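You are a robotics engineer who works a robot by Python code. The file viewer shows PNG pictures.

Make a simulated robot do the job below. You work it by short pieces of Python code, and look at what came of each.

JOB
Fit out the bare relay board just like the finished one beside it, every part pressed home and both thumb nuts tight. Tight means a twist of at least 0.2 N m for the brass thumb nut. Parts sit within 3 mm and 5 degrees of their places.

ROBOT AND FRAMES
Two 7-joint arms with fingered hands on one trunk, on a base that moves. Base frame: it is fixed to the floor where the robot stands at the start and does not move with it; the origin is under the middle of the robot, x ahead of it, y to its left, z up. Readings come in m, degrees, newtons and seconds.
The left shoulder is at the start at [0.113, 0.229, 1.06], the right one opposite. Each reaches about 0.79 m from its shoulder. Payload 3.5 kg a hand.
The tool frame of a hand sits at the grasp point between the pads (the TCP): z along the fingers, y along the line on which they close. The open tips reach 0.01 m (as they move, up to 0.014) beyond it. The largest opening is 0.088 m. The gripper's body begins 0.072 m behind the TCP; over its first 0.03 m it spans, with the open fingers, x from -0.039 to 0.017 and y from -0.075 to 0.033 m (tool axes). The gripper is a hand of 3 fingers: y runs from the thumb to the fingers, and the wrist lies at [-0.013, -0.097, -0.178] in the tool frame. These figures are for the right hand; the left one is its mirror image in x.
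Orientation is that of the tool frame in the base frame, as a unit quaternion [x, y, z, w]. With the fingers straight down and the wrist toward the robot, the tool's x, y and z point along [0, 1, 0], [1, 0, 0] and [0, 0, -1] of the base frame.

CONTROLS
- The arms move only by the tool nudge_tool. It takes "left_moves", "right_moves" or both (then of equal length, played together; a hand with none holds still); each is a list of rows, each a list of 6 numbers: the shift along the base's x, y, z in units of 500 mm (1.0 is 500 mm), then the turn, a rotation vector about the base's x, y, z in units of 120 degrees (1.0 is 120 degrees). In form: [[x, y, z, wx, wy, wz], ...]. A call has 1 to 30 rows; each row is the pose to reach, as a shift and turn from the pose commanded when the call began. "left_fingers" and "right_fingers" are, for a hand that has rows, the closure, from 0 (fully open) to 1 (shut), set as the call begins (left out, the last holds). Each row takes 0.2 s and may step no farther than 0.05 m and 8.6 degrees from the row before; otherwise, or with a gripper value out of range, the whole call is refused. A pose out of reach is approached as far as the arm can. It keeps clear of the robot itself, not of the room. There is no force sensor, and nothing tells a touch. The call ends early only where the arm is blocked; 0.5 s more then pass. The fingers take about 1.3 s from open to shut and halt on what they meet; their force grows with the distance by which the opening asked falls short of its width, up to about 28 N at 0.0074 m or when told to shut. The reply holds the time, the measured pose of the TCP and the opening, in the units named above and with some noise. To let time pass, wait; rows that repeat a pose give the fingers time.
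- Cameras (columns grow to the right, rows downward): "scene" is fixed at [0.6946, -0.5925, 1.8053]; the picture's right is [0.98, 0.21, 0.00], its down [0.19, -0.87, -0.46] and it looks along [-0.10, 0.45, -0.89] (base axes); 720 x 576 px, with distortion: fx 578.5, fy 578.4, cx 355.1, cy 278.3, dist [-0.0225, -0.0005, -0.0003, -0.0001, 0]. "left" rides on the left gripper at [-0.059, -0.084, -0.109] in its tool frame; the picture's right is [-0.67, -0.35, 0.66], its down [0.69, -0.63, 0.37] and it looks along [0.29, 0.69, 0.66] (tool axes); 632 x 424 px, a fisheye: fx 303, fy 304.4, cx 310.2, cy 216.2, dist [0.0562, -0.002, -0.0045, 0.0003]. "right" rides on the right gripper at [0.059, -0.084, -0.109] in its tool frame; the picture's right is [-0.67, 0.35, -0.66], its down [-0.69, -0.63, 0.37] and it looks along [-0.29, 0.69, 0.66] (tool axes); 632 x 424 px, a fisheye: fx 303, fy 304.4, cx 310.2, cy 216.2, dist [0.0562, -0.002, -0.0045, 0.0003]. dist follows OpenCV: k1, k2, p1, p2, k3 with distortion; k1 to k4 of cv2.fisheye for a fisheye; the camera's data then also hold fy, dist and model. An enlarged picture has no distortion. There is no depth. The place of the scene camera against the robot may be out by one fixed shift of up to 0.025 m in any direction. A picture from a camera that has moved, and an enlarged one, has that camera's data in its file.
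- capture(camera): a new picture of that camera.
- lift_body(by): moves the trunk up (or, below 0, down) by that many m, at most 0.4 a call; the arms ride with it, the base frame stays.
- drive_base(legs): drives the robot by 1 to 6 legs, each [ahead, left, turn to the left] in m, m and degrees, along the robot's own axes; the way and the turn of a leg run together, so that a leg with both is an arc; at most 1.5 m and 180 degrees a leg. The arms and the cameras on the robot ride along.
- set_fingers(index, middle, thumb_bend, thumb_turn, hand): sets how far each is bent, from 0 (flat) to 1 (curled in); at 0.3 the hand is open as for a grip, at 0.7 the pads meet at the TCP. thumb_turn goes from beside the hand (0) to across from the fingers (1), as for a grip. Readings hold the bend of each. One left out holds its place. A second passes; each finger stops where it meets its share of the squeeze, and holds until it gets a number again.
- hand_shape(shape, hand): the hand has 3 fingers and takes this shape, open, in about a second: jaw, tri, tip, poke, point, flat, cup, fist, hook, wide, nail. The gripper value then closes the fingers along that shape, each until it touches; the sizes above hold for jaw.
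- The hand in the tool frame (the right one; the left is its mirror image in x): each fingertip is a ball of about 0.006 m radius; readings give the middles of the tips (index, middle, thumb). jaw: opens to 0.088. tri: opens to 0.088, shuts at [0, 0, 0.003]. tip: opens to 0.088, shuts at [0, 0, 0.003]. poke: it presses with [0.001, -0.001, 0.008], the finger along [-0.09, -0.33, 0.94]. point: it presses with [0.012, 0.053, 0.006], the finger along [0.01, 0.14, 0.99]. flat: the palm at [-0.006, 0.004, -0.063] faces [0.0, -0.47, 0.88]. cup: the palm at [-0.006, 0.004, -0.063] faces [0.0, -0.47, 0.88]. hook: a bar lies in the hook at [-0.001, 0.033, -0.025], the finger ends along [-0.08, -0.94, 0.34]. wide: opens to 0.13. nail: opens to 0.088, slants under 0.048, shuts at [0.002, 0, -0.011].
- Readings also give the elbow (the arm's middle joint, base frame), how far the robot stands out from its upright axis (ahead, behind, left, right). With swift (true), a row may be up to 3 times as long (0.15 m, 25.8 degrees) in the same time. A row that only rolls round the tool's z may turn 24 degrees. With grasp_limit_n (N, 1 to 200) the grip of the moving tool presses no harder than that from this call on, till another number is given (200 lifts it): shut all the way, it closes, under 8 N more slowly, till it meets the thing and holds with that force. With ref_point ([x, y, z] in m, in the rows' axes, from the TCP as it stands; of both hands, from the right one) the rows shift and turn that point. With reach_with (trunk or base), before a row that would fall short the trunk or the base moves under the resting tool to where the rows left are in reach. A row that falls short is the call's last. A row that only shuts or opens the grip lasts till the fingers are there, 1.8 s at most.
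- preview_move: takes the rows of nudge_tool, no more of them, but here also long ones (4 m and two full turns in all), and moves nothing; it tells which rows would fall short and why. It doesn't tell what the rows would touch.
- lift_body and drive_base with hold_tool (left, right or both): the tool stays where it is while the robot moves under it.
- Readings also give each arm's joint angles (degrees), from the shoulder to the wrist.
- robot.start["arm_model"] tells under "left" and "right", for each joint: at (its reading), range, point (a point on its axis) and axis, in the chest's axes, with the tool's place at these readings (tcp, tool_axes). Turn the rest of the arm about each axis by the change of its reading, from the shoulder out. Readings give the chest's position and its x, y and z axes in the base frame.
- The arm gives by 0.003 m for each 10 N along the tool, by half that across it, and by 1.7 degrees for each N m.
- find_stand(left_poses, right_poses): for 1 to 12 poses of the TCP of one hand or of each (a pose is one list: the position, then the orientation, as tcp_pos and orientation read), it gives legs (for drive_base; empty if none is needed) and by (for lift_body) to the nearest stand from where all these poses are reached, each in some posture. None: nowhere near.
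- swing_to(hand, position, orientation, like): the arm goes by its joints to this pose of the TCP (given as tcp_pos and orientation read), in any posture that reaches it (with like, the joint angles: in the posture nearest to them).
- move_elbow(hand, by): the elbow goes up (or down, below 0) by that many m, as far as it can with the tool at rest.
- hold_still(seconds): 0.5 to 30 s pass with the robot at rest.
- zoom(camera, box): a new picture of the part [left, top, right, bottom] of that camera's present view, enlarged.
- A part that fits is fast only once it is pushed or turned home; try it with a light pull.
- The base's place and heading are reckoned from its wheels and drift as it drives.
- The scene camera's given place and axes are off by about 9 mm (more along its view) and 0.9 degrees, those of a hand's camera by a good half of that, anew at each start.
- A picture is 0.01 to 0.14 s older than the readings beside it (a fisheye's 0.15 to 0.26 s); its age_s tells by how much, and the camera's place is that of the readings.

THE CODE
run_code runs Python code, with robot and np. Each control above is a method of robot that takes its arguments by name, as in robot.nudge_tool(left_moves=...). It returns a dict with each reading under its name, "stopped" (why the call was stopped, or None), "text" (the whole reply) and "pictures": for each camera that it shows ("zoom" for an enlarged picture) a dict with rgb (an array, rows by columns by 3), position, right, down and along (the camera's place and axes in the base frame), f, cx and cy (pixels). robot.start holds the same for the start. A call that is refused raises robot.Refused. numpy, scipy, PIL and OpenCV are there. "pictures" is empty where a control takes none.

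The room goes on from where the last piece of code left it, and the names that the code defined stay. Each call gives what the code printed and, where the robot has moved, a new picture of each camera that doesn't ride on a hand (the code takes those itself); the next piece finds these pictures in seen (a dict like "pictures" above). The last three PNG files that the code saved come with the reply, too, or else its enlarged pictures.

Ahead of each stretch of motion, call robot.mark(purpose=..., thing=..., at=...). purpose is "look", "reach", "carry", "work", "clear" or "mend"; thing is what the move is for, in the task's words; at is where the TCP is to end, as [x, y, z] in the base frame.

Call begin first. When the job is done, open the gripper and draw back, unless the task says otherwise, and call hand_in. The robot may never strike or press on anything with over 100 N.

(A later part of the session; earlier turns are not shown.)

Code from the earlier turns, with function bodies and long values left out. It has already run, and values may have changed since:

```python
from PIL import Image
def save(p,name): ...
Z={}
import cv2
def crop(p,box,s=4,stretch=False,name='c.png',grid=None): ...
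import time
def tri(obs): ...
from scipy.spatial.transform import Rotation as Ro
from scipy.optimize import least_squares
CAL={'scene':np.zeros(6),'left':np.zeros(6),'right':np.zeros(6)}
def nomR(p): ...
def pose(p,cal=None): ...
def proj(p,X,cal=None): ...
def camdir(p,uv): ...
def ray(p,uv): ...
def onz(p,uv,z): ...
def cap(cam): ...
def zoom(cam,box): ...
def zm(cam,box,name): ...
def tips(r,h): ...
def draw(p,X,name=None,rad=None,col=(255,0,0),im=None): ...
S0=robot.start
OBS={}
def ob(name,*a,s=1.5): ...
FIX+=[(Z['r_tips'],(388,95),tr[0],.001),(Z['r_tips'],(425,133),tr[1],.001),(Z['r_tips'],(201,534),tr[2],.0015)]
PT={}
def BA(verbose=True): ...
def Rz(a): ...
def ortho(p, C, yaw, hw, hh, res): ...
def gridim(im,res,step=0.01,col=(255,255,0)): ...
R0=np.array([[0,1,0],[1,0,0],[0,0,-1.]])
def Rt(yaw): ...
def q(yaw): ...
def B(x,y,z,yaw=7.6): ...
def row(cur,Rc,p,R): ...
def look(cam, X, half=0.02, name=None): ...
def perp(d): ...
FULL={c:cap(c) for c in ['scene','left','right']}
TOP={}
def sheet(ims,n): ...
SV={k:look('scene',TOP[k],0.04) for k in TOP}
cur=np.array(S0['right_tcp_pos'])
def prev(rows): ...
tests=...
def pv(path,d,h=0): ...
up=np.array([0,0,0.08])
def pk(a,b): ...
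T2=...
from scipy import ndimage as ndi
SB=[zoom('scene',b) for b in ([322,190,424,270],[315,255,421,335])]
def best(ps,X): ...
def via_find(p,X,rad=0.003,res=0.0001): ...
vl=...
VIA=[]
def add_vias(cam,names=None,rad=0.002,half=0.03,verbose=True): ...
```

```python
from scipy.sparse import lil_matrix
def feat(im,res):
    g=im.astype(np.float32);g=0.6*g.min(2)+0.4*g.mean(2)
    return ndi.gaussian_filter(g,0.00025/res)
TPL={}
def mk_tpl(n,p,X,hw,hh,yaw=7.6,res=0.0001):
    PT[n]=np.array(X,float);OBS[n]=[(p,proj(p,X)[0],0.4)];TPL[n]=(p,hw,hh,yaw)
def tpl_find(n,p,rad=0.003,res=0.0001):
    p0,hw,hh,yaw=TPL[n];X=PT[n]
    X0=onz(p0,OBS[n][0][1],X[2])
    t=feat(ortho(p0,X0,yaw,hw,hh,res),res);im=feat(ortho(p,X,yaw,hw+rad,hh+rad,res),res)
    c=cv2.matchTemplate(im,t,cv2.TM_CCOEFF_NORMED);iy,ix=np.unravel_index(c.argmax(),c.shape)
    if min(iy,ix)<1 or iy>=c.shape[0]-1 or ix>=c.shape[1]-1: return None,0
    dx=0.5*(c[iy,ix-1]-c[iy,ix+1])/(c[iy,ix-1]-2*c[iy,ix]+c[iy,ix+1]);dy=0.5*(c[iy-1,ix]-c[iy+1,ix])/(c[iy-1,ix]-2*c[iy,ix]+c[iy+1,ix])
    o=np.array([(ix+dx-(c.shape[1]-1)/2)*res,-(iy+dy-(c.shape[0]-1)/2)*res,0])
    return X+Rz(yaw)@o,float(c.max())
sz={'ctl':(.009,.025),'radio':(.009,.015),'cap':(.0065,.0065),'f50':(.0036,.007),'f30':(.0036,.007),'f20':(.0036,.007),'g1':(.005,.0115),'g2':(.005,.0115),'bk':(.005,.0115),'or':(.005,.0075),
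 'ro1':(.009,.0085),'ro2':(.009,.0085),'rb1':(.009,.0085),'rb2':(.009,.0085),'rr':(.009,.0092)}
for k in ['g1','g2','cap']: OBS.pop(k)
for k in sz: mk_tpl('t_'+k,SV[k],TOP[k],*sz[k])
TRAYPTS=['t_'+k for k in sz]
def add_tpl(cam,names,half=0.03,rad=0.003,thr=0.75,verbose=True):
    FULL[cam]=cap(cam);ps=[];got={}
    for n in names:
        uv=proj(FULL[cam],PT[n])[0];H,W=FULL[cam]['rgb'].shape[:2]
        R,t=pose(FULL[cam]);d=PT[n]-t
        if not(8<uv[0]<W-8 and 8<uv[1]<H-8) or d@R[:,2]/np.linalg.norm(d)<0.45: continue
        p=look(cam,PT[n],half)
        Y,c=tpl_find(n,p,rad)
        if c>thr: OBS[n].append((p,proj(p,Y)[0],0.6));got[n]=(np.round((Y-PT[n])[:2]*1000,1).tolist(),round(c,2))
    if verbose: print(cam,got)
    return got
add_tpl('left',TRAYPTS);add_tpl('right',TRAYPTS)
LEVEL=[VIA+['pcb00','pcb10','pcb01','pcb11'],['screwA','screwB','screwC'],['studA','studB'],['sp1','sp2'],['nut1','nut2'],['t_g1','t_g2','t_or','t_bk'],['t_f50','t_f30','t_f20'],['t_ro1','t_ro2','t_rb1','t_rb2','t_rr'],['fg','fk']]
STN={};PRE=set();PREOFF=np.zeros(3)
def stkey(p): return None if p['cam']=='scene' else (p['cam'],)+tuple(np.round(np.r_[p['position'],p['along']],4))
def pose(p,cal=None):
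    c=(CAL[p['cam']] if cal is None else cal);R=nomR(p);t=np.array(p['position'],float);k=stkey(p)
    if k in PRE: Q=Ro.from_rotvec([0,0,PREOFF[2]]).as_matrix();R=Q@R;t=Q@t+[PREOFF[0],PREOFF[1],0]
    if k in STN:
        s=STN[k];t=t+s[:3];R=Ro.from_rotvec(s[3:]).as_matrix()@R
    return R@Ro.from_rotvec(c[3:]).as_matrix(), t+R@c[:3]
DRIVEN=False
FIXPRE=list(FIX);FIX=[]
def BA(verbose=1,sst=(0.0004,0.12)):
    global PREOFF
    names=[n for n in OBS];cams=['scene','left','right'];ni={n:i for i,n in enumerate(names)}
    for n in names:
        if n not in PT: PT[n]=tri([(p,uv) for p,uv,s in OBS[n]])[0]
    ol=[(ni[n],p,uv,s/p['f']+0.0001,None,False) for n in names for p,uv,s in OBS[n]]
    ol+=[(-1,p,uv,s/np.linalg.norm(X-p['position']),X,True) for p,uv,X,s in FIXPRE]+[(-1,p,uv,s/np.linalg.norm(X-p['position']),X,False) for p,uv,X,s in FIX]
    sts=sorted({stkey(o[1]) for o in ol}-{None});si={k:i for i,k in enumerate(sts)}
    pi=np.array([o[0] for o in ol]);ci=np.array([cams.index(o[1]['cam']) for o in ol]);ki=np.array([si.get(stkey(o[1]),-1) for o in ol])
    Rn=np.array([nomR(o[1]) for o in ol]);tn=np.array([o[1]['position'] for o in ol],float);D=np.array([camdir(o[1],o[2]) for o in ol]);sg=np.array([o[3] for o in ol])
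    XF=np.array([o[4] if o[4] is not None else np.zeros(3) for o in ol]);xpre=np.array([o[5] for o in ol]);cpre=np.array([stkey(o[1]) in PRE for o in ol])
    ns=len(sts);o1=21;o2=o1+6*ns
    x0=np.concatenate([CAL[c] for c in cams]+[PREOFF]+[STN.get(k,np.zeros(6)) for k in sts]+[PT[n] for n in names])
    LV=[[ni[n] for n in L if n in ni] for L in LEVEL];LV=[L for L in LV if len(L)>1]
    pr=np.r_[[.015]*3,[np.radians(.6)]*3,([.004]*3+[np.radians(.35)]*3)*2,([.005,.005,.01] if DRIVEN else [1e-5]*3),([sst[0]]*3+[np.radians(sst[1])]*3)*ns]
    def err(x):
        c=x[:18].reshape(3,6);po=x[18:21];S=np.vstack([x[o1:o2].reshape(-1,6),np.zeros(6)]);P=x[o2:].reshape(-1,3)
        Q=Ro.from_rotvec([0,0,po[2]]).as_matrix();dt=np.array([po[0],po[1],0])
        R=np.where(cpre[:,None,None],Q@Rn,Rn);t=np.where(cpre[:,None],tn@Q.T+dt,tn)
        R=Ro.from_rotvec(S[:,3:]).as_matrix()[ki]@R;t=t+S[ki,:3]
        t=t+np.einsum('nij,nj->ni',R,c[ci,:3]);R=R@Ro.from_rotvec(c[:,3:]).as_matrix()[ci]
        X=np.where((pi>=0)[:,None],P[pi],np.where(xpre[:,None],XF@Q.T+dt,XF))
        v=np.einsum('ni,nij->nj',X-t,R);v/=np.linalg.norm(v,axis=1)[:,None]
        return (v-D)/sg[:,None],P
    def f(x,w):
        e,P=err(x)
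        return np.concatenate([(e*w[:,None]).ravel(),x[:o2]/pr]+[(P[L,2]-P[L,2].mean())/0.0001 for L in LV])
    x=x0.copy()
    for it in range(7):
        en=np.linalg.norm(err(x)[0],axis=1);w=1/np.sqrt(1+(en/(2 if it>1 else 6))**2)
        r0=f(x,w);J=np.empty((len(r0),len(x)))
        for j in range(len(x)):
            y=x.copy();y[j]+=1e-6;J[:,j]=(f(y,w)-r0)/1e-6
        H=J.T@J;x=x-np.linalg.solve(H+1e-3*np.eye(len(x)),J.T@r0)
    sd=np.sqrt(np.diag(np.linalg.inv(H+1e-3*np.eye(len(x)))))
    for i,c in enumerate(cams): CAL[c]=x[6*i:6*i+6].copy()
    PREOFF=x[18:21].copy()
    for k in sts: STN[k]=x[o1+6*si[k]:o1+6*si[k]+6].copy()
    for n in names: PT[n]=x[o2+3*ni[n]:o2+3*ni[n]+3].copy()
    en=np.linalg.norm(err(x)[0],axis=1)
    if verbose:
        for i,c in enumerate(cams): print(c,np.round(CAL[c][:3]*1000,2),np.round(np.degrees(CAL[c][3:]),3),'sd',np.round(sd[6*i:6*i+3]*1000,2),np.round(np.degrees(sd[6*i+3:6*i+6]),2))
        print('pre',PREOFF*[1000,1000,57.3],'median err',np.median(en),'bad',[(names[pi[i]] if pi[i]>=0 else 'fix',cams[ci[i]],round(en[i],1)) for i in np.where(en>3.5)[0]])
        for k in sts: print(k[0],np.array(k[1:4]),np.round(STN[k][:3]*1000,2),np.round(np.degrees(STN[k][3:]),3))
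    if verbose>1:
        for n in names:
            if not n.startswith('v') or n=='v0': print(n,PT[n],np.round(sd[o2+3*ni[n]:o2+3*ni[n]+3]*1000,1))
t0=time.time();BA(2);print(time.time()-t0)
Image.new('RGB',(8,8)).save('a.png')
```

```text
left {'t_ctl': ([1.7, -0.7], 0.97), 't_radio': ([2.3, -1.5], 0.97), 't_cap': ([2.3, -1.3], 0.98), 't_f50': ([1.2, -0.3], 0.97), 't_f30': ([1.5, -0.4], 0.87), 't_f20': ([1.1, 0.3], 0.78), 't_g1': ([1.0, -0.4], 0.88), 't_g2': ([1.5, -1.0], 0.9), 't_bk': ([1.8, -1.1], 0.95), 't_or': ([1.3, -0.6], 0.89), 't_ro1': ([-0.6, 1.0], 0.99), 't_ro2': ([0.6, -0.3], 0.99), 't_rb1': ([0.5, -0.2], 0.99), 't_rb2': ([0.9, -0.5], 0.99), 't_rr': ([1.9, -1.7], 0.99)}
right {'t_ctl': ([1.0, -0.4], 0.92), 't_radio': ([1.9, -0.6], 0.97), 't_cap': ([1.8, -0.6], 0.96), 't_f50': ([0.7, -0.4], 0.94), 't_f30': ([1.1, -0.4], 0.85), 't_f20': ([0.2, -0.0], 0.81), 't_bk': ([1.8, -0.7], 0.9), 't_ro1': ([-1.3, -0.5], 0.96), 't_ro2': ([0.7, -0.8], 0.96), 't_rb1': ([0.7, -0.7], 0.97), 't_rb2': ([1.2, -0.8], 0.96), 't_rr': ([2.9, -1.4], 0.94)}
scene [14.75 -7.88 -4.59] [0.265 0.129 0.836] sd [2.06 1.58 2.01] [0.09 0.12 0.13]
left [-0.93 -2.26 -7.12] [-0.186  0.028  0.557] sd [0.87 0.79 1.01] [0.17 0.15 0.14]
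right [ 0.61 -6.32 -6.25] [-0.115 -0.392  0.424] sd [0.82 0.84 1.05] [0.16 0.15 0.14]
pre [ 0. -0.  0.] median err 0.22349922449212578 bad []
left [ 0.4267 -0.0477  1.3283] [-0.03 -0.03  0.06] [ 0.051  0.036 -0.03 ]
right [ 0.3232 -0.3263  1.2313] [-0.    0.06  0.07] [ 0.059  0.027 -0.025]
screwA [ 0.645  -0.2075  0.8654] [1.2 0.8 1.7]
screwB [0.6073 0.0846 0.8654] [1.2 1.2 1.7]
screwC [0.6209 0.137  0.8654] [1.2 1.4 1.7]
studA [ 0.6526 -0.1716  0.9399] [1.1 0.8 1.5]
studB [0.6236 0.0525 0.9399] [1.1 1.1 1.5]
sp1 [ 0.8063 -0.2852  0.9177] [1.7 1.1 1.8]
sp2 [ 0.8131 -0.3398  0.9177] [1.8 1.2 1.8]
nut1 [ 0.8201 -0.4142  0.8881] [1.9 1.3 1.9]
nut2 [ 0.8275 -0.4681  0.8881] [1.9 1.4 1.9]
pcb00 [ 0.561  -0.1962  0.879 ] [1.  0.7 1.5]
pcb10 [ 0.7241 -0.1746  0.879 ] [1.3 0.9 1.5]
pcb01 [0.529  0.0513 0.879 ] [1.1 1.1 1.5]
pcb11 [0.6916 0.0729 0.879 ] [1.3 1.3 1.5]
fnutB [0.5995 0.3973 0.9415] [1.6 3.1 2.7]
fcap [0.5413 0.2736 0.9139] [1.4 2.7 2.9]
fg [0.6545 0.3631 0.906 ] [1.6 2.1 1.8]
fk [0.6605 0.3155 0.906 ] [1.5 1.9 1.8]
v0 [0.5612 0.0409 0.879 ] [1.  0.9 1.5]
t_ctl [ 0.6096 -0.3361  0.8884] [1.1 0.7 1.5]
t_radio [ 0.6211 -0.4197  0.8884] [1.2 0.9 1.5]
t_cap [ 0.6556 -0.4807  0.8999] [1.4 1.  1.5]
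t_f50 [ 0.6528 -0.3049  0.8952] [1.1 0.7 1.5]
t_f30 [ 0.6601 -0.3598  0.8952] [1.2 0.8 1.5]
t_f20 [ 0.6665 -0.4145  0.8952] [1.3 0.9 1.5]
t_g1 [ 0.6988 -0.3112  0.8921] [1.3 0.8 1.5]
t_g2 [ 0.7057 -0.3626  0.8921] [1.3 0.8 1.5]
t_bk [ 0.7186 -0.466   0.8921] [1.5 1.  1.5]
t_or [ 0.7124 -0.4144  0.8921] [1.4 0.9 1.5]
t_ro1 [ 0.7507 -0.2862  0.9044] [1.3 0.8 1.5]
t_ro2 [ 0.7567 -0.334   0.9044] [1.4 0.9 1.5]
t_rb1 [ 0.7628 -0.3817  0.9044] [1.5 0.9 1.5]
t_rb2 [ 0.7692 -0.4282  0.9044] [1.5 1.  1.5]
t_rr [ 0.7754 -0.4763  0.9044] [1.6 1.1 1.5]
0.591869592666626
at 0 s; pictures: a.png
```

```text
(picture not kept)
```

```python
PRE=set(STN.keys())
robot.mark(purpose='reach',thing='the tray of parts and the bare relay board',at=[0.541,-0.385,1.122])
r=robot.drive_base(legs=[[0.135,0,0]]);print(r['text']);LAST=r
DRIVEN=True
add_vias('left',half=0.06,rad=0.004);add_vias('right',half=0.06,rad=0.004)
save(FULL['left'],'a.png');save(FULL['right'],'b.png')
```

```text
time_s: 1.9
left_tcp_pos: [0.646, 0.0078, 1.2198]
left_orientation: [0.707, 0.707, -0.001, -0.002]
left_grip_width: 0.0876
left_shape: jaw
left_bend: [0.3, 0.3, 0.3, 0.97]
left_fingertips: [[-0.0052, 0.0495, 0.0027], [0.009, 0.05, 0.0029], [0.0002, -0.05, 0.001]]
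left_joint angles: [149.1, 44.7, -76.4, 76.6, 138.8, -121.8, 106.9]
left_elbow: [0.4557, 0.2662, 1.278]
right_tcp_pos: [0.5424, -0.3845, 1.1222]
right_orientation: [0.707, 0.707, 0.0, -0.002]
right_grip_width: 0.0876
right_shape: jaw
right_bend: [0.3, 0.3, 0.3, 0.97]
right_fingertips: [[0.0052, 0.0486, 0.0021], [-0.0088, 0.0502, 0.0031], [0.0001, -0.0506, 0.0011]]
right_joint angles: [61.7, 143.5, -24.6, 114.2, 151.9, -74.2, 36.4]
right_elbow: [0.1639, -0.4445, 1.2354]
trunk travel left (down, up): [-0.125, 0.33]
robot x, y, heading: [0.1341, -0.0026, 0.1]
stands out: [0.575, 0.245, 0.33, 0.519]
chest position: [0.1926, -0.0024, 1.0383]
chest axes: [[0.9587, 0.0002, -0.2844], [0.0001, 1.0, 0.0012], [0.2844, -0.0012, 0.9587]]
left 29 vias; mean [-0.8742 -0.8395] sd [0.2915 0.3931]
right 15 vias; mean [0.8454 1.3171] sd [0.2794 0.1806]
at 2 s; pictures: scene, a.png, b.png
```

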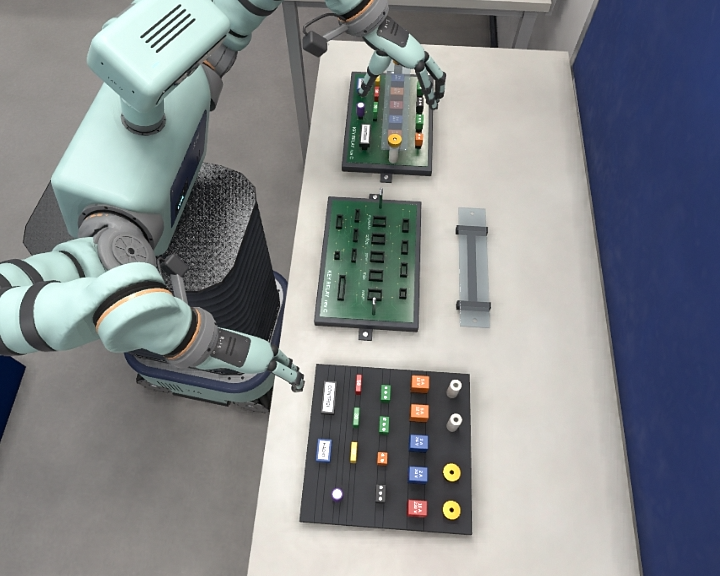

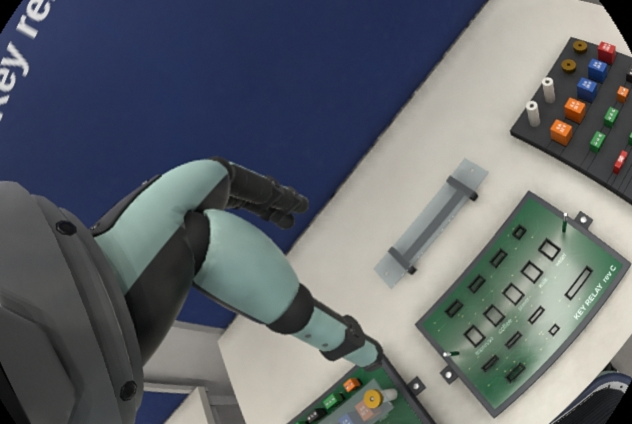

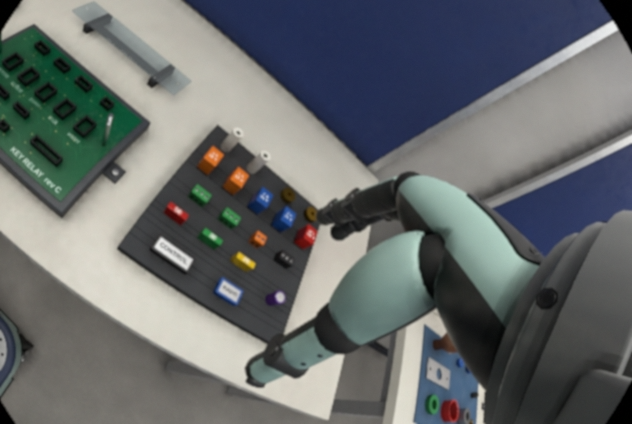

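```python
add_tpl('right',TRAYPTS,rad=0.004);add_tpl('left',TRAYPTS,rad=0.004)
BA(1)
def measR(r,h): return Ro.from_quat(r[h+'_orientation']).as_matrix()
CMD={h:[np.array(LAST[h+'_tcp_pos']),Rt(0.0)] for h in ['left','right']}
def path(h,wps,step=0.035,rstep=7.5,blend=0.025,n=None,ease=True):
    # wps: list of (pos, yaw or R); gives poses along a rounded path
    P=[CMD[h][0]]+[np.array(w[0],float) for w in wps];Rs=[CMD[h][1]]+[(Rt(w[1]) if np.isscalar(w[1]) else w[1]) for w in wps]
    pts=[P[0]]
    for i in range(1,len(P)-1):
        a,b,c=P[i-1],P[i],P[i+1];d=min(blend,0.5*np.linalg.norm(b-a),0.5*np.linalg.norm(c-b))
        if d<1e-5: pts.append(b);continue
        u=b+(a-b)/np.linalg.norm(a-b)*d;v=b+(c-b)/np.linalg.norm(c-b)*d
        for t in np.linspace(0,1,9): pts.append((1-t)**2*u+2*t*(1-t)*b+t*t*v)
    pts.append(P[-1]);pts=np.array(pts);s=np.r_[0,np.cumsum(np.linalg.norm(np.diff(pts,axis=0),axis=1)+1e-9)]
    rv=Ro.from_matrix(Rs[-1]@Rs[0].T).as_rotvec();ang=np.degrees(np.linalg.norm(rv))
    k=1.3 if ease else 1.0
    if n is None: n=max(1,int(np.ceil(k*s[-1]/step-1e-6)),int(np.ceil(k*ang/rstep-1e-6)))
    t=np.arange(1,n+1)/n
    if ease and n>2: t=0.5*t+0.5*(0.5-0.5*np.cos(np.pi*t))
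    return [(np.array([np.interp(x*s[-1],s,pts[:,j]) for j in range(3)]),Ro.from_rotvec(rv*x).as_matrix()@Rs[0]) for x in t]
def rows(h,poses): return [row(CMD[h][0],CMD[h][1],p,R) for p,R in poses]
def play(poses=None,lposes=None,w=None,quiet=False,**kw):
    global LAST
    a=dict(kw)
    if poses: a['right_moves']=rows('right',poses)
    if lposes: a['left_moves']=rows('left',lposes)
    if w is not None: a['right_fingers']=float(np.clip(1-w/0.088,0,1))
    r=robot.nudge_tool(**a);LAST=r
    if poses: CMD['right']=[poses[-1][0].copy(),poses[-1][1].copy()]
    if lposes: CMD['left']=[lposes[-1][0].copy(),lposes[-1][1].copy()]
    if r['stopped']: print('STOPPED',r['stopped'],r['text'][:400])
    if not quiet: rep(r)
    return r
def rep(r=None):
    r=r or LAST
    e=np.degrees(Ro.from_matrix(measR(r,'right')@CMD['right'][1].T).as_rotvec())
    print('t',r['time_s'],'tcp',r['right_tcp_pos'],'meas-cmd mm',np.round((np.array(r['right_tcp_pos'])-CMD['right'][0])*1000,1),'deg',np.round(e,2),'w',r['right_grip_width'],'tips',r['right_fingertips'])
BC=np.mean([PT[k] for k in ['pcb00','pcb10','pcb01','pcb11']],0)
YAW=7.5
g=PT['t_g1']+[0,0,0.035]
pr_=path('right',[(g+[0,0,0.05],YAW),(g,YAW)],n=14);pl_=path('left',[([0.62,0.36,1.11],-50)],n=14)
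print(robot.preview_move(right_moves=rows('right',pr_),left_moves=rows('left',pl_))['text'])
Image.new('RGB',(8,8)).save('a.png')
```

```text
right {'t_ctl': ([0.4, 0.2], 0.97), 't_radio': ([0.3, -0.3], 0.97), 't_cap': ([0.6, -0.9], 0.97), 't_f50': ([0.7, 0.3], 0.96), 't_f30': ([0.8, -0.0], 0.86), 't_f20': ([0.7, -0.4], 0.8), 't_g1': ([1.2, 0.2], 0.79), 't_bk': ([1.2, -1.0], 0.91), 't_ro1': ([1.7, 0.3], 0.98), 't_ro2': ([1.8, -0.1], 0.98), 't_rb1': ([1.8, -0.5], 0.98), 't_rb2': ([1.9, -1.0], 0.98), 't_rr': ([2.0, -1.4], 0.96)}
left {'t_f50': ([-0.6, -2.7], 0.98), 't_g1': ([-0.0, -2.9], 0.98), 't_g2': ([0.1, -3.3], 0.99), 't_or': ([0.1, -3.7], 0.99), 't_ro1': ([0.2, -2.7], 0.99), 't_ro2': ([0.5, -3.1], 0.99), 't_rb1': ([0.5, -3.5], 1.0)}
scene [12.37 -9.89 -4.79] [0.213 0.177 0.831] sd [1.98 1.49 1.96] [0.08 0.12 0.14]
left [ 0.26 -1.34 -6.97] [-0.102 -0.104  0.575] sd [0.77 0.74 0.96] [0.14 0.13 0.12]
right [ 0.24 -5.82 -6.16] [-0.082 -0.4    0.439] sd [0.77 0.8  0.99] [0.14 0.12 0.12]
pre [-2.1797  0.7373 -0.01  ] median err 0.2446385732656866 bad []
left [ 0.4267 -0.0477  1.3283] [-0.11 -0.11  0.85] [-0.026 -0.057 -0.028]
left [ 0.562  -0.0492  1.33  ] [ 0.07  0.09 -0.8 ] [ 0.085  0.076 -0.004]
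right [ 0.3232 -0.3263  1.2313] [0.06 0.15 0.37] [ 0.038 -0.123 -0.068]
right [ 0.4593 -0.3255  1.232 ] [-0.06 -0.1  -0.31] [0.025 0.147 0.045]
every row is in reach
left fingertips at the last pose, as now bent (base frame): [[0.647, 0.321, 1.109], [0.658, 0.329, 1.108], [0.587, 0.4, 1.11]]
right fingertips at the last pose, as now bent (base frame): [[0.744, -0.299, 0.928], [0.746, -0.312, 0.927], [0.646, -0.317, 0.929]]
at 2 s; pictures: scene, a.png
```

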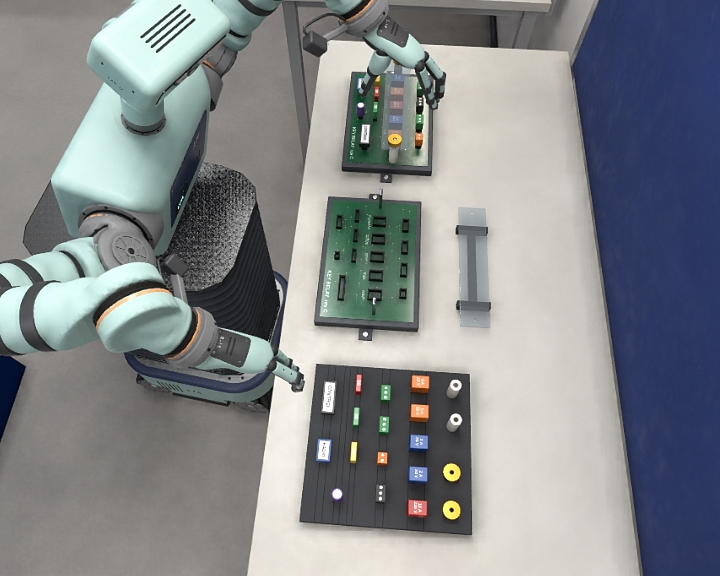

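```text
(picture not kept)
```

```python
FULL['left']=cap('left')
LB=[look('left',B(x,y,0.885),0.045) for x in(-45,40) for y in (-85,-30,30,85)]
LC=[look('left',X,0.04) for X in ([0.798,0.075,0.879],[0.813,-0.037,0.879],[0.828,-0.149,0.879])]
robot.mark(purpose='reach',thing='green terminal block',at=[float(v) for v in PT['t_g1']-[0,0,0.005]])
r=play(pr_,pl_,w=0.031);print(r['text'])
FULL['left']=cap('left');FULL['right']=cap('right')
save(FULL['left'],'a.png');save(FULL['right'],'b.png')
p=look('right',np.array(r['right_tcp_pos'])-[0,0,0.02],0.04);draw(p,tips(r,'right'),'c.png',0.006);PH=p
```

```text
t 5.9 tcp [0.6962, -0.3106, 0.9298] meas-cmd mm [-0.9  0.2  1.6] deg [ 0.22  0.42 -0.12] w 0.03 tips [[0.0048, 0.0211, 0.0038], [-0.0091, 0.0212, 0.0028], [-0.0002, -0.0222, 0.0021]]
time_s: 5.9
left_tcp_pos: [0.6205, 0.3623, 1.1122]
left_orientation: [0.939, 0.343, -0.003, 0.001]
left_grip_width: 0.0876
left_shape: jaw
left_bend: [0.3, 0.3, 0.3, 0.97]
left_fingertips: [[-0.0052, 0.0495, 0.0027], [0.009, 0.05, 0.0029], [0.0002, -0.05, 0.001]]
left_joint angles: [98.2, 101.9, -47.6, 92.0, 158.8, -104.7, 9.2]
left_elbow: [0.3286, 0.5107, 1.1385]
right_tcp_pos: [0.6962, -0.3106, 0.9298]
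right_orientation: [0.66, 0.751, -0.001, -0.004]
right_grip_width: 0.03
right_shape: jaw
right_bend: [0.56, 0.56, 0.56, 1.0]
right_fingertips: [[0.0048, 0.0211, 0.0038], [-0.0091, 0.0212, 0.0028], [-0.0002, -0.0222, 0.0021]]
right_joint angles: [-19.6, 135.5, 29.2, 106.7, 111.5, -39.1, 47.8]
right_elbow: [0.3551, -0.4452, 1.2116]
left joints allow a turn about the tool's z of: [10.0, -120.0]
right joints allow a turn about the tool's z of: [70.0, -60.0]
trunk travel left (down, up): [-0.125, 0.33]
robot x, y, heading: [0.1339, -0.0026, 0.1]
stands out: [0.615, 0.245, 0.575, 0.523]
chest position: [0.1935, -0.0001, 1.0394]
chest axes: [[0.9588, -0.0002, -0.2842], [0.0002, 1.0, -0.0003], [0.2842, 0.0002, 0.9588]]
at 6 s; pictures: scene, a.png, b.png, c.png
```

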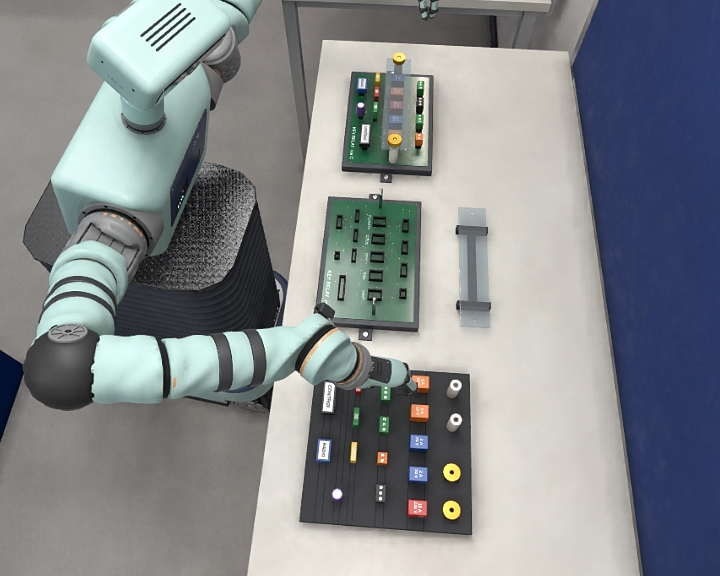

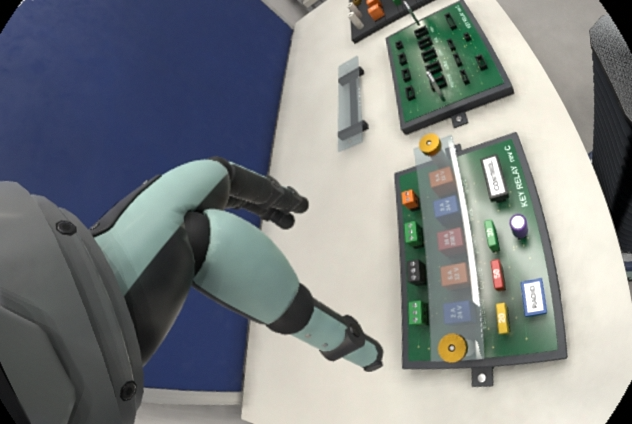

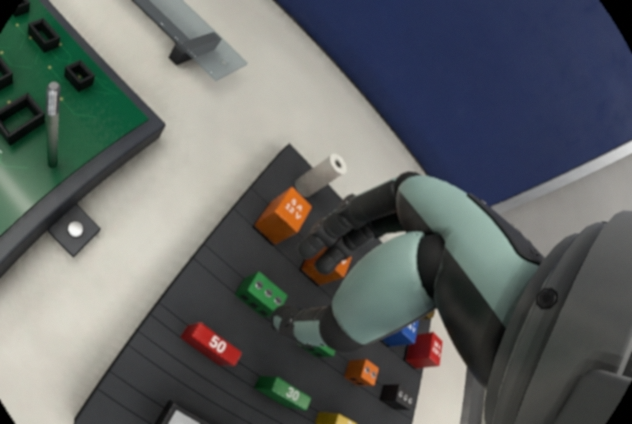

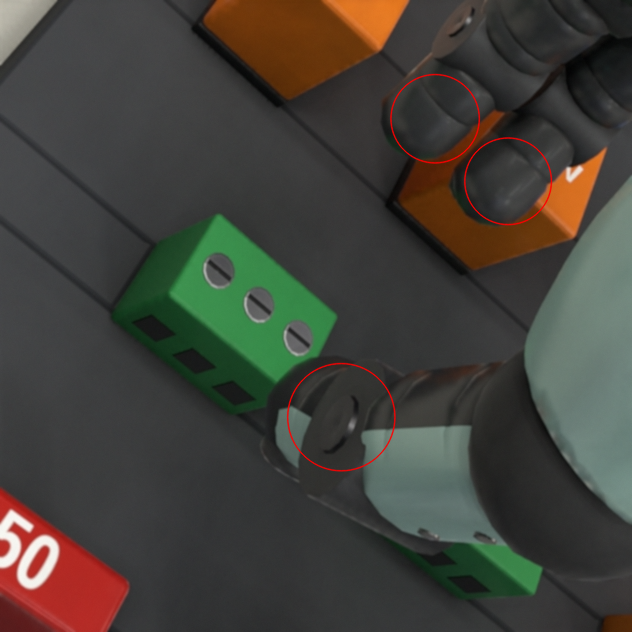

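```python
add_tpl('right',TRAYPTS,rad=0.004,half=0.025);add_vias('right',rad=0.003,half=0.04);add_vias('left',rad=0.004,half=0.06)
def tips2(p,r,h='right'):
    # fingertips from the camera's own (finer) pose
    Rc=nomR(p);M=np.array([[-0.67,0.35,-0.66],[-0.69,-0.63,0.37],[-0.29,0.69,0.66]]).T
    return tips(r,h)
t=tips(LAST,'right')
FIX+=[(PH,(429,117),t[0],.0007),(PH,(499,181),t[1],.0007)]
BA(2)
Image.new('RGB',(8,8)).save('a.png')
```

```text
right {'t_f50': ([0.6, 0.9], 0.96), 't_f30': ([0.4, 1.4], 0.95), 't_bk': ([-0.3, 2.6], 0.95), 't_or': ([-0.2, 1.9], 0.93), 't_ro1': ([-0.7, 0.6], 0.99), 't_rr': ([-1.2, 3.0], 0.97)}
right 2 vias; mean [ 0.4916 -1.1145] sd [0.1041 0.4112]
left 28 vias; mean [-1.7099 -2.1058] sd [0.1068 0.3951]
scene [ 14.35 -10.11  -6.6 ] [0.18  0.063 0.731] sd [1.7  1.34 1.18] [0.07 0.09 0.09]
left [-0.06 -0.74 -7.2 ] [-0.234 -0.096  0.462] sd [0.67 0.62 0.84] [0.09 0.09 0.09]
right [ 0.79 -5.51 -6.65] [-0.025 -0.418  0.316] sd [0.55 0.59 0.89] [0.11 0.09 0.09]
pre [-2.1243  0.1881  0.0094] median err 0.25066886977558595 bad []
left [ 0.4267 -0.0477  1.3283] [-0.11 -0.23  0.9 ] [-0.039 -0.087 -0.076]
left [0.521  0.3898 1.2223] [0.07 0.26 0.04] [0.093 0.033 0.09 ]
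left [ 0.562  -0.0492  1.33  ] [ 0.21 -0.02 -0.89] [ 0.058  0.021 -0.027]
right [ 0.3232 -0.3263  1.2313] [0.16 0.2  0.18] [ 0.048 -0.097 -0.089]
right [ 0.4593 -0.3255  1.232 ] [ 0.34 -0.15 -0.66] [0.029 0.146 0.044]
right [ 0.6062 -0.2629  1.0394] [-0.51 -0.07  0.56] [-0.017 -0.027  0.036]
screwA [ 0.6436 -0.2073  0.8657] [0.8 0.7 1.1]
screwB [0.6052 0.085  0.8657] [0.8 0.8 1.1]
screwC [0.6187 0.1374 0.8657] [0.8 0.9 1.1]
studA [ 0.6511 -0.1712  0.9401] [0.8 0.7 1.1]
studB [0.6215 0.053  0.9401] [0.8 0.8 1.1]
sp1 [ 0.8053 -0.2848  0.9184] [1.2 0.9 1.2]
sp2 [ 0.8123 -0.3394  0.9184] [1.2 0.9 1.2]
nut1 [ 0.8195 -0.414   0.8889] [1.3 0.9 1.3]
nut2 [ 0.827  -0.468   0.8889] [1.4 1.  1.3]
pcb00 [ 0.5594 -0.1961  0.8793] [0.8 0.7 0.8]
pcb10 [ 0.7228 -0.1742  0.8793] [0.8 0.7 0.8]
pcb01 [0.5269 0.0515 0.8793] [0.8 0.8 0.8]
pcb11 [0.6896 0.0735 0.8793] [0.9 0.8 0.8]
fnutB [0.5967 0.3982 0.9414] [1.1 2.7 2.5]
fcap [0.5387 0.2739 0.9142] [1.  2.5 2.8]
fg [0.6518 0.3638 0.9061] [1.  1.3 1.3]
fk [0.658  0.3162 0.9061] [1.  1.2 1.3]
v0 [0.559  0.0412 0.8793] [0.6 0.5 0.8]
t_ctl [ 0.6084 -0.3361  0.8886] [0.7 0.6 0.8]
t_radio [ 0.62   -0.4199  0.8886] [0.8 0.7 0.8]
t_cap [ 0.6547 -0.481   0.9003] [0.9 0.7 0.8]
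t_f50 [ 0.6516 -0.3047  0.8955] [0.7 0.5 0.8]
t_f30 [ 0.659  -0.3598  0.8955] [0.8 0.6 0.8]
t_f20 [ 0.6655 -0.4146  0.8955] [0.8 0.6 0.8]
t_g1 [ 0.6977 -0.311   0.8926] [0.8 0.5 0.8]
t_g2 [ 0.7047 -0.3626  0.8926] [0.8 0.6 0.8]
t_bk [ 0.7178 -0.4661  0.8926] [0.9 0.7 0.8]
t_or [ 0.7115 -0.4144  0.8926] [0.9 0.6 0.8]
t_ro1 [ 0.7496 -0.2859  0.905 ] [0.8 0.5 0.8]
t_ro2 [ 0.7557 -0.3338  0.905 ] [0.8 0.5 0.8]
t_rb1 [ 0.762  -0.3815  0.905 ] [0.9 0.6 0.8]
t_rb2 [ 0.7685 -0.4282  0.905 ] [0.9 0.6 0.8]
t_rr [ 0.7748 -0.4764  0.905 ] [1.  0.7 0.8]
at 6 s; pictures: a.png
```

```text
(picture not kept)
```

```python
BC=np.mean([PT[k] for k in ['pcb00','pcb10','pcb01','pcb11']],0);ZP=BC[2]
def box_edges(w,l,z0,z1):
    E=[];x=w/2;y=l/2
    for s in(-1,1):
        for z,nz in((z0,-1),(z1,1)):
            E.append(((s*x,-y,z),(s*x,y,z),(s,0,0),(0,0,nz)));E.append(((-x,s*y,z),(x,s*y,z),(0,s,0),(0,0,nz)))
        for u in(-1,1): E.append(((s*x,u*y,z0),(s*x,u*y,z1),(s,0,0),(0,u,0)))
    return [tuple(np.array(v,float) for v in e) for e in E]
def samp(im,uv):
    return np.stack([ndi.map_coordinates(im[...,c],[uv[...,1],uv[...,0]],order=1,mode='nearest') for c in range(im.shape[2])],-1)
def fim(p):
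    if '_f' not in p: p['_f']=cv2.GaussianBlur(np.asarray(p['rgb']).astype(np.float32),(0,0),0.8)
    return p['_f']
def sock_meas(p,C,yaw,w,l,h,sr):
    R,t=pose(p);Q=Rz(yaw);out=[];H,W=p['rgb'].shape[:2]
    for i,(a,b,n1,n2) in enumerate(box_edges(w,l,0,h)):
        m=C+Q@(a+b)/2;v1=(Q@n1)@(t-m)>0;v2=(Q@n2)@(t-m)>0
        if v1==v2 or abs(a[2]-b[2])>0: continue
        s=np.linspace(0.15,0.85,8);X=C+(a[None]+s[:,None]*(b-a))@Q.T;uv=proj(p,X)
        if uv.min()<12 or uv[:,0].max()>W-12 or uv[:,1].max()>H-12: continue
        d=uv[-1]-uv[0];d/=np.linalg.norm(d);n=np.array([-d[1],d[0]])
        if n@(uv[3]-proj(p,C+[0,0,h/2])[0])<0: n=-n
        k=p['f']/((m-t)@R[:,2]);o=np.arange(-sr*k,sr*k,0.25)
        pr=samp(fim(p),uv[:,None]+o[None,:,None]*n);g=pr[...,1]-0.5*pr[...,0]-0.2*pr[...,2]
        g=ndi.gaussian_filter1d(g,3,axis=1,order=1)
        for j in range(len(s)):
            if g[j].max()*4>2.0: out.append((p,i,s[j],uv[j]+o[g[j].argmax()]*n,n,k))
    return out
SOCK0={'T72':(62,72,13,26),'T24':(62,24,13,26),'T-24':(62,-24,13,26),'T-72':(62,-72,13,18),'R78':(12,78,25.5,20),'R39':(12,39,25.5,20),'R0':(12,0,25.5,20),'R-39':(12,-39,25.5,20),'R-78':(12,-78,25.5,20),
'F88':(-31,88,9,26),'F44':(-31,44,9,26),'F0':(-31,0,9,26),'RADIO':(-64,72,12,28),'CAP':(-62,-2,10,14),'CTL':(-48,-68,12,48)}
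SOCK={}
for k,(x,y,w,l) in SOCK0.items():
    v=np.array([x,y,w,l,7.0,7.6])
    for sr in(0.002,0.001,0.0007):
        M=[m for p in SB+LB+[Z['r_bare2']] for m in sock_meas(p,B(v[0],v[1],ZP),v[5],v[2]/1e3,v[3]/1e3,v[4]/1e3,sr)]
        def f(v):
            E=box_edges(v[2]/1e3,v[3]/1e3,0,v[4]/1e3);C=B(v[0],v[1],ZP);Q=Rz(v[5]);res=[]
            for pp in {id(m[0]):m[0] for m in M}.values():
                mm=[m for m in M if m[0] is pp];X=np.array([C+Q@(E[i][0]+s*(E[i][1]-E[i][0])) for _,i,s,_,_,_ in mm])
                res+=list(((proj(pp,X)-np.array([m[3] for m in mm]))*np.array([m[4] for m in mm])).sum(1)/np.array([m[5] for m in mm])*1e3)
            return np.array(res)
        s=least_squares(f,v,loss='cauchy',f_scale=0.15,diff_step=1e-4);v=s.x
    SOCK[k]=v;print(k,np.round(v,2),len(M),round(np.median(abs(s.fun)),2))
d=PT['studB']-PT['studA'];print(np.degrees(np.arctan2(-d[0],d[1])),np.linalg.norm(d),Rz(-7.6)@(PT['studA']-BC),Rz(-7.6)@(PT['studB']-BC))
Image.new('RGB',(8,8)).save('a.png')
```

```text
T72 [62.28 72.42 12.83 26.17  8.74  7.49] 112 0.03
T24 [62.17 24.32 12.84 26.08  8.77  7.59] 104 0.04
T-24 [ 62.12 -23.75  12.79  25.72   8.96   7.47] 112 0.04
T-72 [ 61.97 -71.85  12.7   17.38   9.13   7.43] 112 0.04
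R78 [12.07 78.51 25.87 19.87  8.69  7.56] 119 0.04
R39 [12.01 39.42 25.82 19.81  8.79  7.49] 112 0.07
R0 [11.95  0.31 25.76 19.71  9.    7.48] 128 0.07
R-39 [ 11.85 -38.74  25.79  19.77   9.06   7.39] 128 0.05
R-78 [ 11.73 -77.76  25.83  19.66   9.15   7.42] 111 0.05
F88 [-30.85  88.55   8.48  25.87   9.01   7.46] 95 0.04
F44 [-31.05  44.47   8.74  25.85   8.87   7.4 ] 120 0.03
F0 [-31.14   0.43   8.71  25.78   8.9    7.46] 136 0.03
RADIO [-64.07  72.56  11.87  27.86   8.96   7.49] 104 0.05
CAP [-62.21  -1.55   9.73  13.74   8.89   7.47] 176 0.03
CTL [-48.31 -67.6   11.67  47.81   9.07   7.5 ] 136 0.04
7.513147917120698 0.22613958656007171 [ 0.0117 -0.1124  0.0608] [0.012  0.1138 0.0608]
at 6 s; pictures: a.png
```

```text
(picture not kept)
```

```python
YAW=7.49
BO=BC+Rz(7.6)@np.array([0,0.00035,0])
def S(x,y,z): 
    v=BO+Rz(YAW)@np.array([x*1.0015/1000,y*1.0015/1000,0]);v[2]=z;return v
ZS=ZP+0.009
MM=[]
def addmount(r,p):
    R=measR(r,'right');MM.append((R.T@nomR(p),R.T@(np.array(p['position'])-np.array(r['right_tcp_pos']))))
addmount(S0,Z['right0']);addmount(LAST,FULL['right'])
def mount(): return Ro.from_matrix([m[0] for m in MM]).mean().as_matrix(),np.mean([m[1] for m in MM],0)
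print([m[1] for m in MM],mount())
def tool_pose(p):
    R,t=pose(p,np.zeros(6));M,m=mount();Rt_=R@M.T;return Rt_,t-Rt_@m
def status():
    p=cap('right');FULL['right']=p;R,t=tool_pose(p)
    global BIAS,RB
    BIAS=t-CMD['right'][0];RB=R@CMD['right'][1].T
    print('tool',t,'bias mm',np.round(BIAS*1000,2),'deg',np.round(np.degrees(Ro.from_matrix(RB).as_rotvec()),2),'(seen)' if stkey(p) in STN else '(read)')
    return R,t
status()
def aim(p,R=None):
    R=Rt(YAW) if R is None else (Rt(R) if np.isscalar(R) else R)
    return (np.array(p)-BIAS,RB.T@R)
g=PT['t_g1']+[0,0,-0.005]+Rt(YAW)@np.array([0.001,0.0005,0])
play(path('right',[aim(g)],step=0.015))
status()
FULL['right']=cap('right');p=look('right',g-[0,0,0.005],0.035);draw(p,tips(LAST,'right'),'a.png',0.006)
look('scene',g,0.05,'b');
```

```text
[array([ 0.0588, -0.0834, -0.1092]), array([ 0.0594, -0.0839, -0.1088])] (array([[-0.6691, -0.6863, -0.2851],
       [ 0.3477, -0.6282,  0.6961],
       [-0.6568,  0.3666,  0.6589]]), array([ 0.0591, -0.0836, -0.109 ]))
tool [ 0.6954 -0.3103  0.9301] bias mm [-1.65  0.45  1.87] deg [ 0.28  0.41 -0.13] (seen)
t 7.0 tcp [0.6975, -0.31, 0.8874] meas-cmd mm [-2.2  0.4  1.7] deg [ 0.04  0.32 -0.24] w 0.03 tips [[0.0048, 0.0211, 0.0038], [-0.0091, 0.0212, 0.0028], [-0.0002, -0.0222, 0.0021]]
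tool [ 0.6991 -0.3102  0.8861] bias mm [-0.63  0.2   0.45] deg [ 0.14  0.41 -0.22] (read)
at 7 s; pictures: scene, a.png, b.png
```

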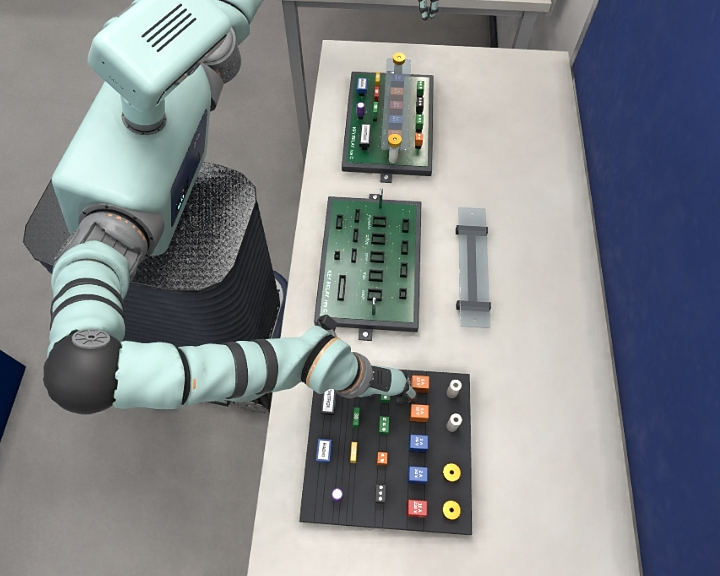

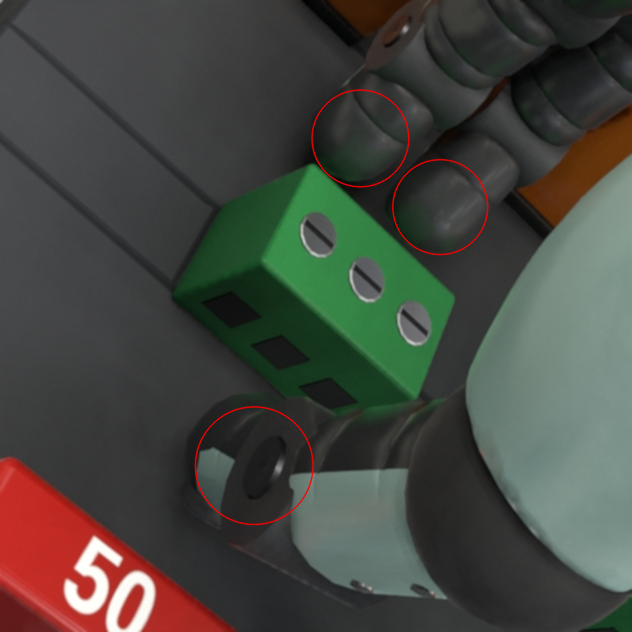

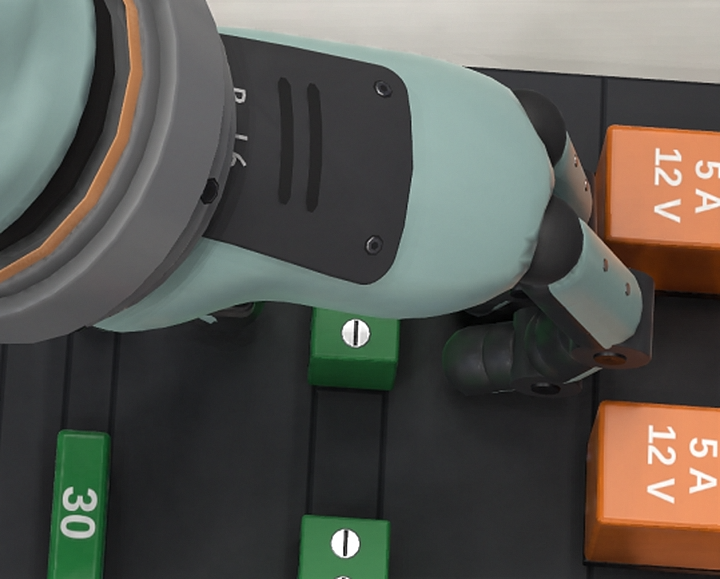

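```python
add_tpl('right',TRAYPTS,rad=0.004,half=0.025);add_vias('right',rad=0.003,half=0.04)
addmount(LAST,FULL['right'])
BA(1,sst=(0.0007,0.12));status()
g=PT['t_g1']+[0,0,-0.005]+Rt(YAW)@np.array([0.001,0.0005,0]);print('goal',g)
play([tuple(CMD['right'])],w=0,grasp_limit_n=20)
status()
p=look('right',g-[0,0,0.005],0.035,'a');
```

```text
right {'t_f50': ([0.4, 1.6], 0.95), 't_f30': ([0.2, 3.5], 0.92), 't_g1': ([-1.2, 1.7], 0.79), 't_ro1': ([-3.8, 1.1], 0.95)}
right 0 vias; mean None sd None
scene [15.23 -9.1  -7.37] [0.197 0.05  0.74 ] sd [1.77 1.42 1.31] [0.07 0.1  0.1 ]
left [-0.35 -0.56 -6.61] [-0.257 -0.062  0.464] sd [0.79 0.73 0.94] [0.1 0.1 0.1]
right [ 1.33 -5.48 -6.84] [-0.039 -0.437  0.3  ] sd [0.61 0.65 0.99] [0.11 0.09 0.09]
pre [-1.3992 -0.0237 -0.0054] median err 0.22218616192585033 bad []
left [ 0.4267 -0.0477  1.3283] [-0.14 -0.51  1.35] [-0.018 -0.033 -0.059]
left [0.521  0.3898 1.2223] [ 0.17  0.83 -0.06] [0.081 0.017 0.082]
left [ 0.562  -0.0492  1.33  ] [ 0.54 -0.22 -1.14] [ 0.032 -0.008 -0.037]
right [ 0.3232 -0.3263  1.2313] [ 0.29  0.47 -0.16] [ 0.037 -0.03  -0.084]
right [ 0.4593 -0.3255  1.232 ] [ 1.01 -0.41 -1.52] [0.047 0.154 0.045]
right [ 0.6062 -0.2629  1.0394] [ 0.2  -0.13 -0.52] [0.002 0.008 0.037]
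right [ 0.6085 -0.2621  0.995 ] [-1.55  0.06  2.42] [-0.017 -0.107 -0.006]
tool [ 0.6972 -0.3101  0.8892] bias mm [-2.5   0.28  3.46] deg [ 0.09  0.27 -0.23] (seen)
goal [ 0.6989 -0.3104  0.8866]
t 8.3 tcp [0.6991, -0.3103, 0.8863] meas-cmd mm [-0.6  0.1  0.6] deg [ 0.2   0.33 -0.24] w 0.0113 tips [[0.0043, 0.0085, 0.0023], [-0.009, 0.0099, 0.0032], [-0.0007, -0.0129, 0.0018]]
tool [ 0.6991 -0.3101  0.8869] bias mm [-0.58  0.34  1.19] deg [ 0.16  0.33 -0.25] (read)
at 8 s; pictures: scene, a.png
```

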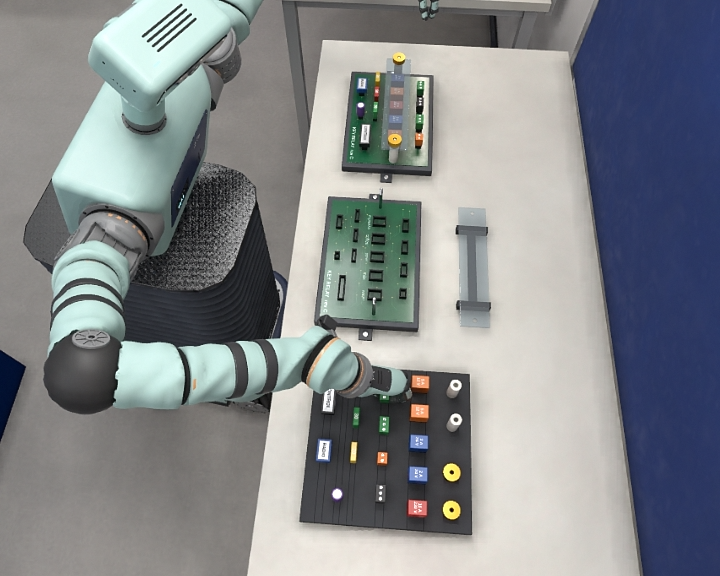

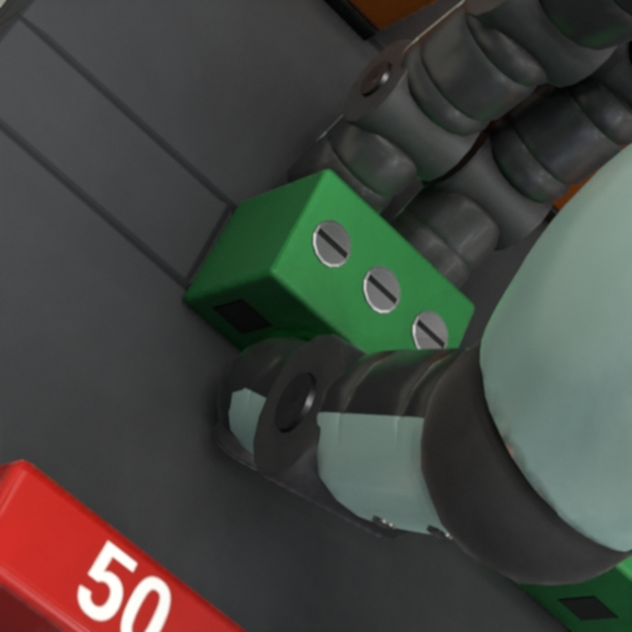

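```python
BIAS=np.array([-0.0015,0.0003,0.002])
c=CMD['right'][0].copy()
h=S(62,-24,0.920)+Rt(YAW)@np.array([0.001,0.0015,0])
robot.mark(purpose='carry',thing='green terminal block',at=[float(h[0]),float(h[1]),0.9005])
hp,hR=aim(h)
play(path('right',[([c[0],c[1],0.955],hR),([hp[0],hp[1],0.955],hR),(hp,hR)],blend=0.03))
add_vias('right',rad=0.004,half=0.03);addmount(LAST,FULL['right'])
BA(1,sst=(0.001,0.12));R,t=status()
look('right',t-[0,0,0.012],0.035,'a');look('scene',t-[0,0,0.0],0.05,'b');FULL['left']=cap('left');look('left',t+[0,0,0.01],0.06,'c');
```

```text
t 10.4 tcp [0.6919, -0.1462, 0.9582] meas-cmd mm [ -0.3 -70.4  40.2] deg [-0.24  0.22 -0.19] w 0.01 tips [[0.0041, 0.0089, 0.0031], [-0.0089, 0.0098, 0.0023], [0.0003, -0.0113, 0.002]]
right 20 vias; mean [ 2.4105 -0.5383] sd [0.2816 0.2729]
scene [14.49 -8.71 -5.84] [0.23  0.103 0.829] sd [1.79 1.47 1.39] [0.07 0.1  0.1 ]
left [-0.85 -0.97 -5.82] [-0.229  0.009  0.543] sd [0.88 0.84 1.04] [0.1 0.1 0.1]
right [ 1.01 -5.87 -7.1 ] [-0.142 -0.461  0.294] sd [0.66 0.69 1.05] [0.11 0.09 0.09]
pre [-0.7851  0.2811 -0.0184] median err 0.2043100180347283 bad []
left [ 0.4267 -0.0477  1.3283] [-0.5  -0.84  1.6 ] [-0.004 -0.001 -0.045]
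left [0.521  0.3898 1.2223] [ 0.69  0.97 -0.1 ] [ 0.032 -0.007  0.069]
left [ 0.562  -0.0492  1.33  ] [ 0.6  -0.43 -1.21] [ 0.031  0.019 -0.049]
right [ 0.3232 -0.3263  1.2313] [ 0.52  0.47 -0.1 ] [ 0.064 -0.059 -0.104]
right [ 0.4593 -0.3255  1.232 ] [ 1.52 -0.5  -1.67] [0.09  0.117 0.014]
right [ 0.6021 -0.0966  1.0661] [-1.24  0.69 -0.2 ] [-0.155  0.073  0.117]
right [ 0.6062 -0.2629  1.0394] [ 0.46 -0.39 -0.35] [ 0.034 -0.003 -0.003]
right [ 0.6085 -0.2621  0.995 ] [-1.37 -0.2   2.76] [ 0.022 -0.102 -0.039]
tool [ 0.691  -0.1445  0.9578] bias mm [ -1.17 -68.69  39.81] deg [-0.37  0.3  -0.06] (seen)
at 10 s; pictures: scene, a.png, b.png, c.png
```

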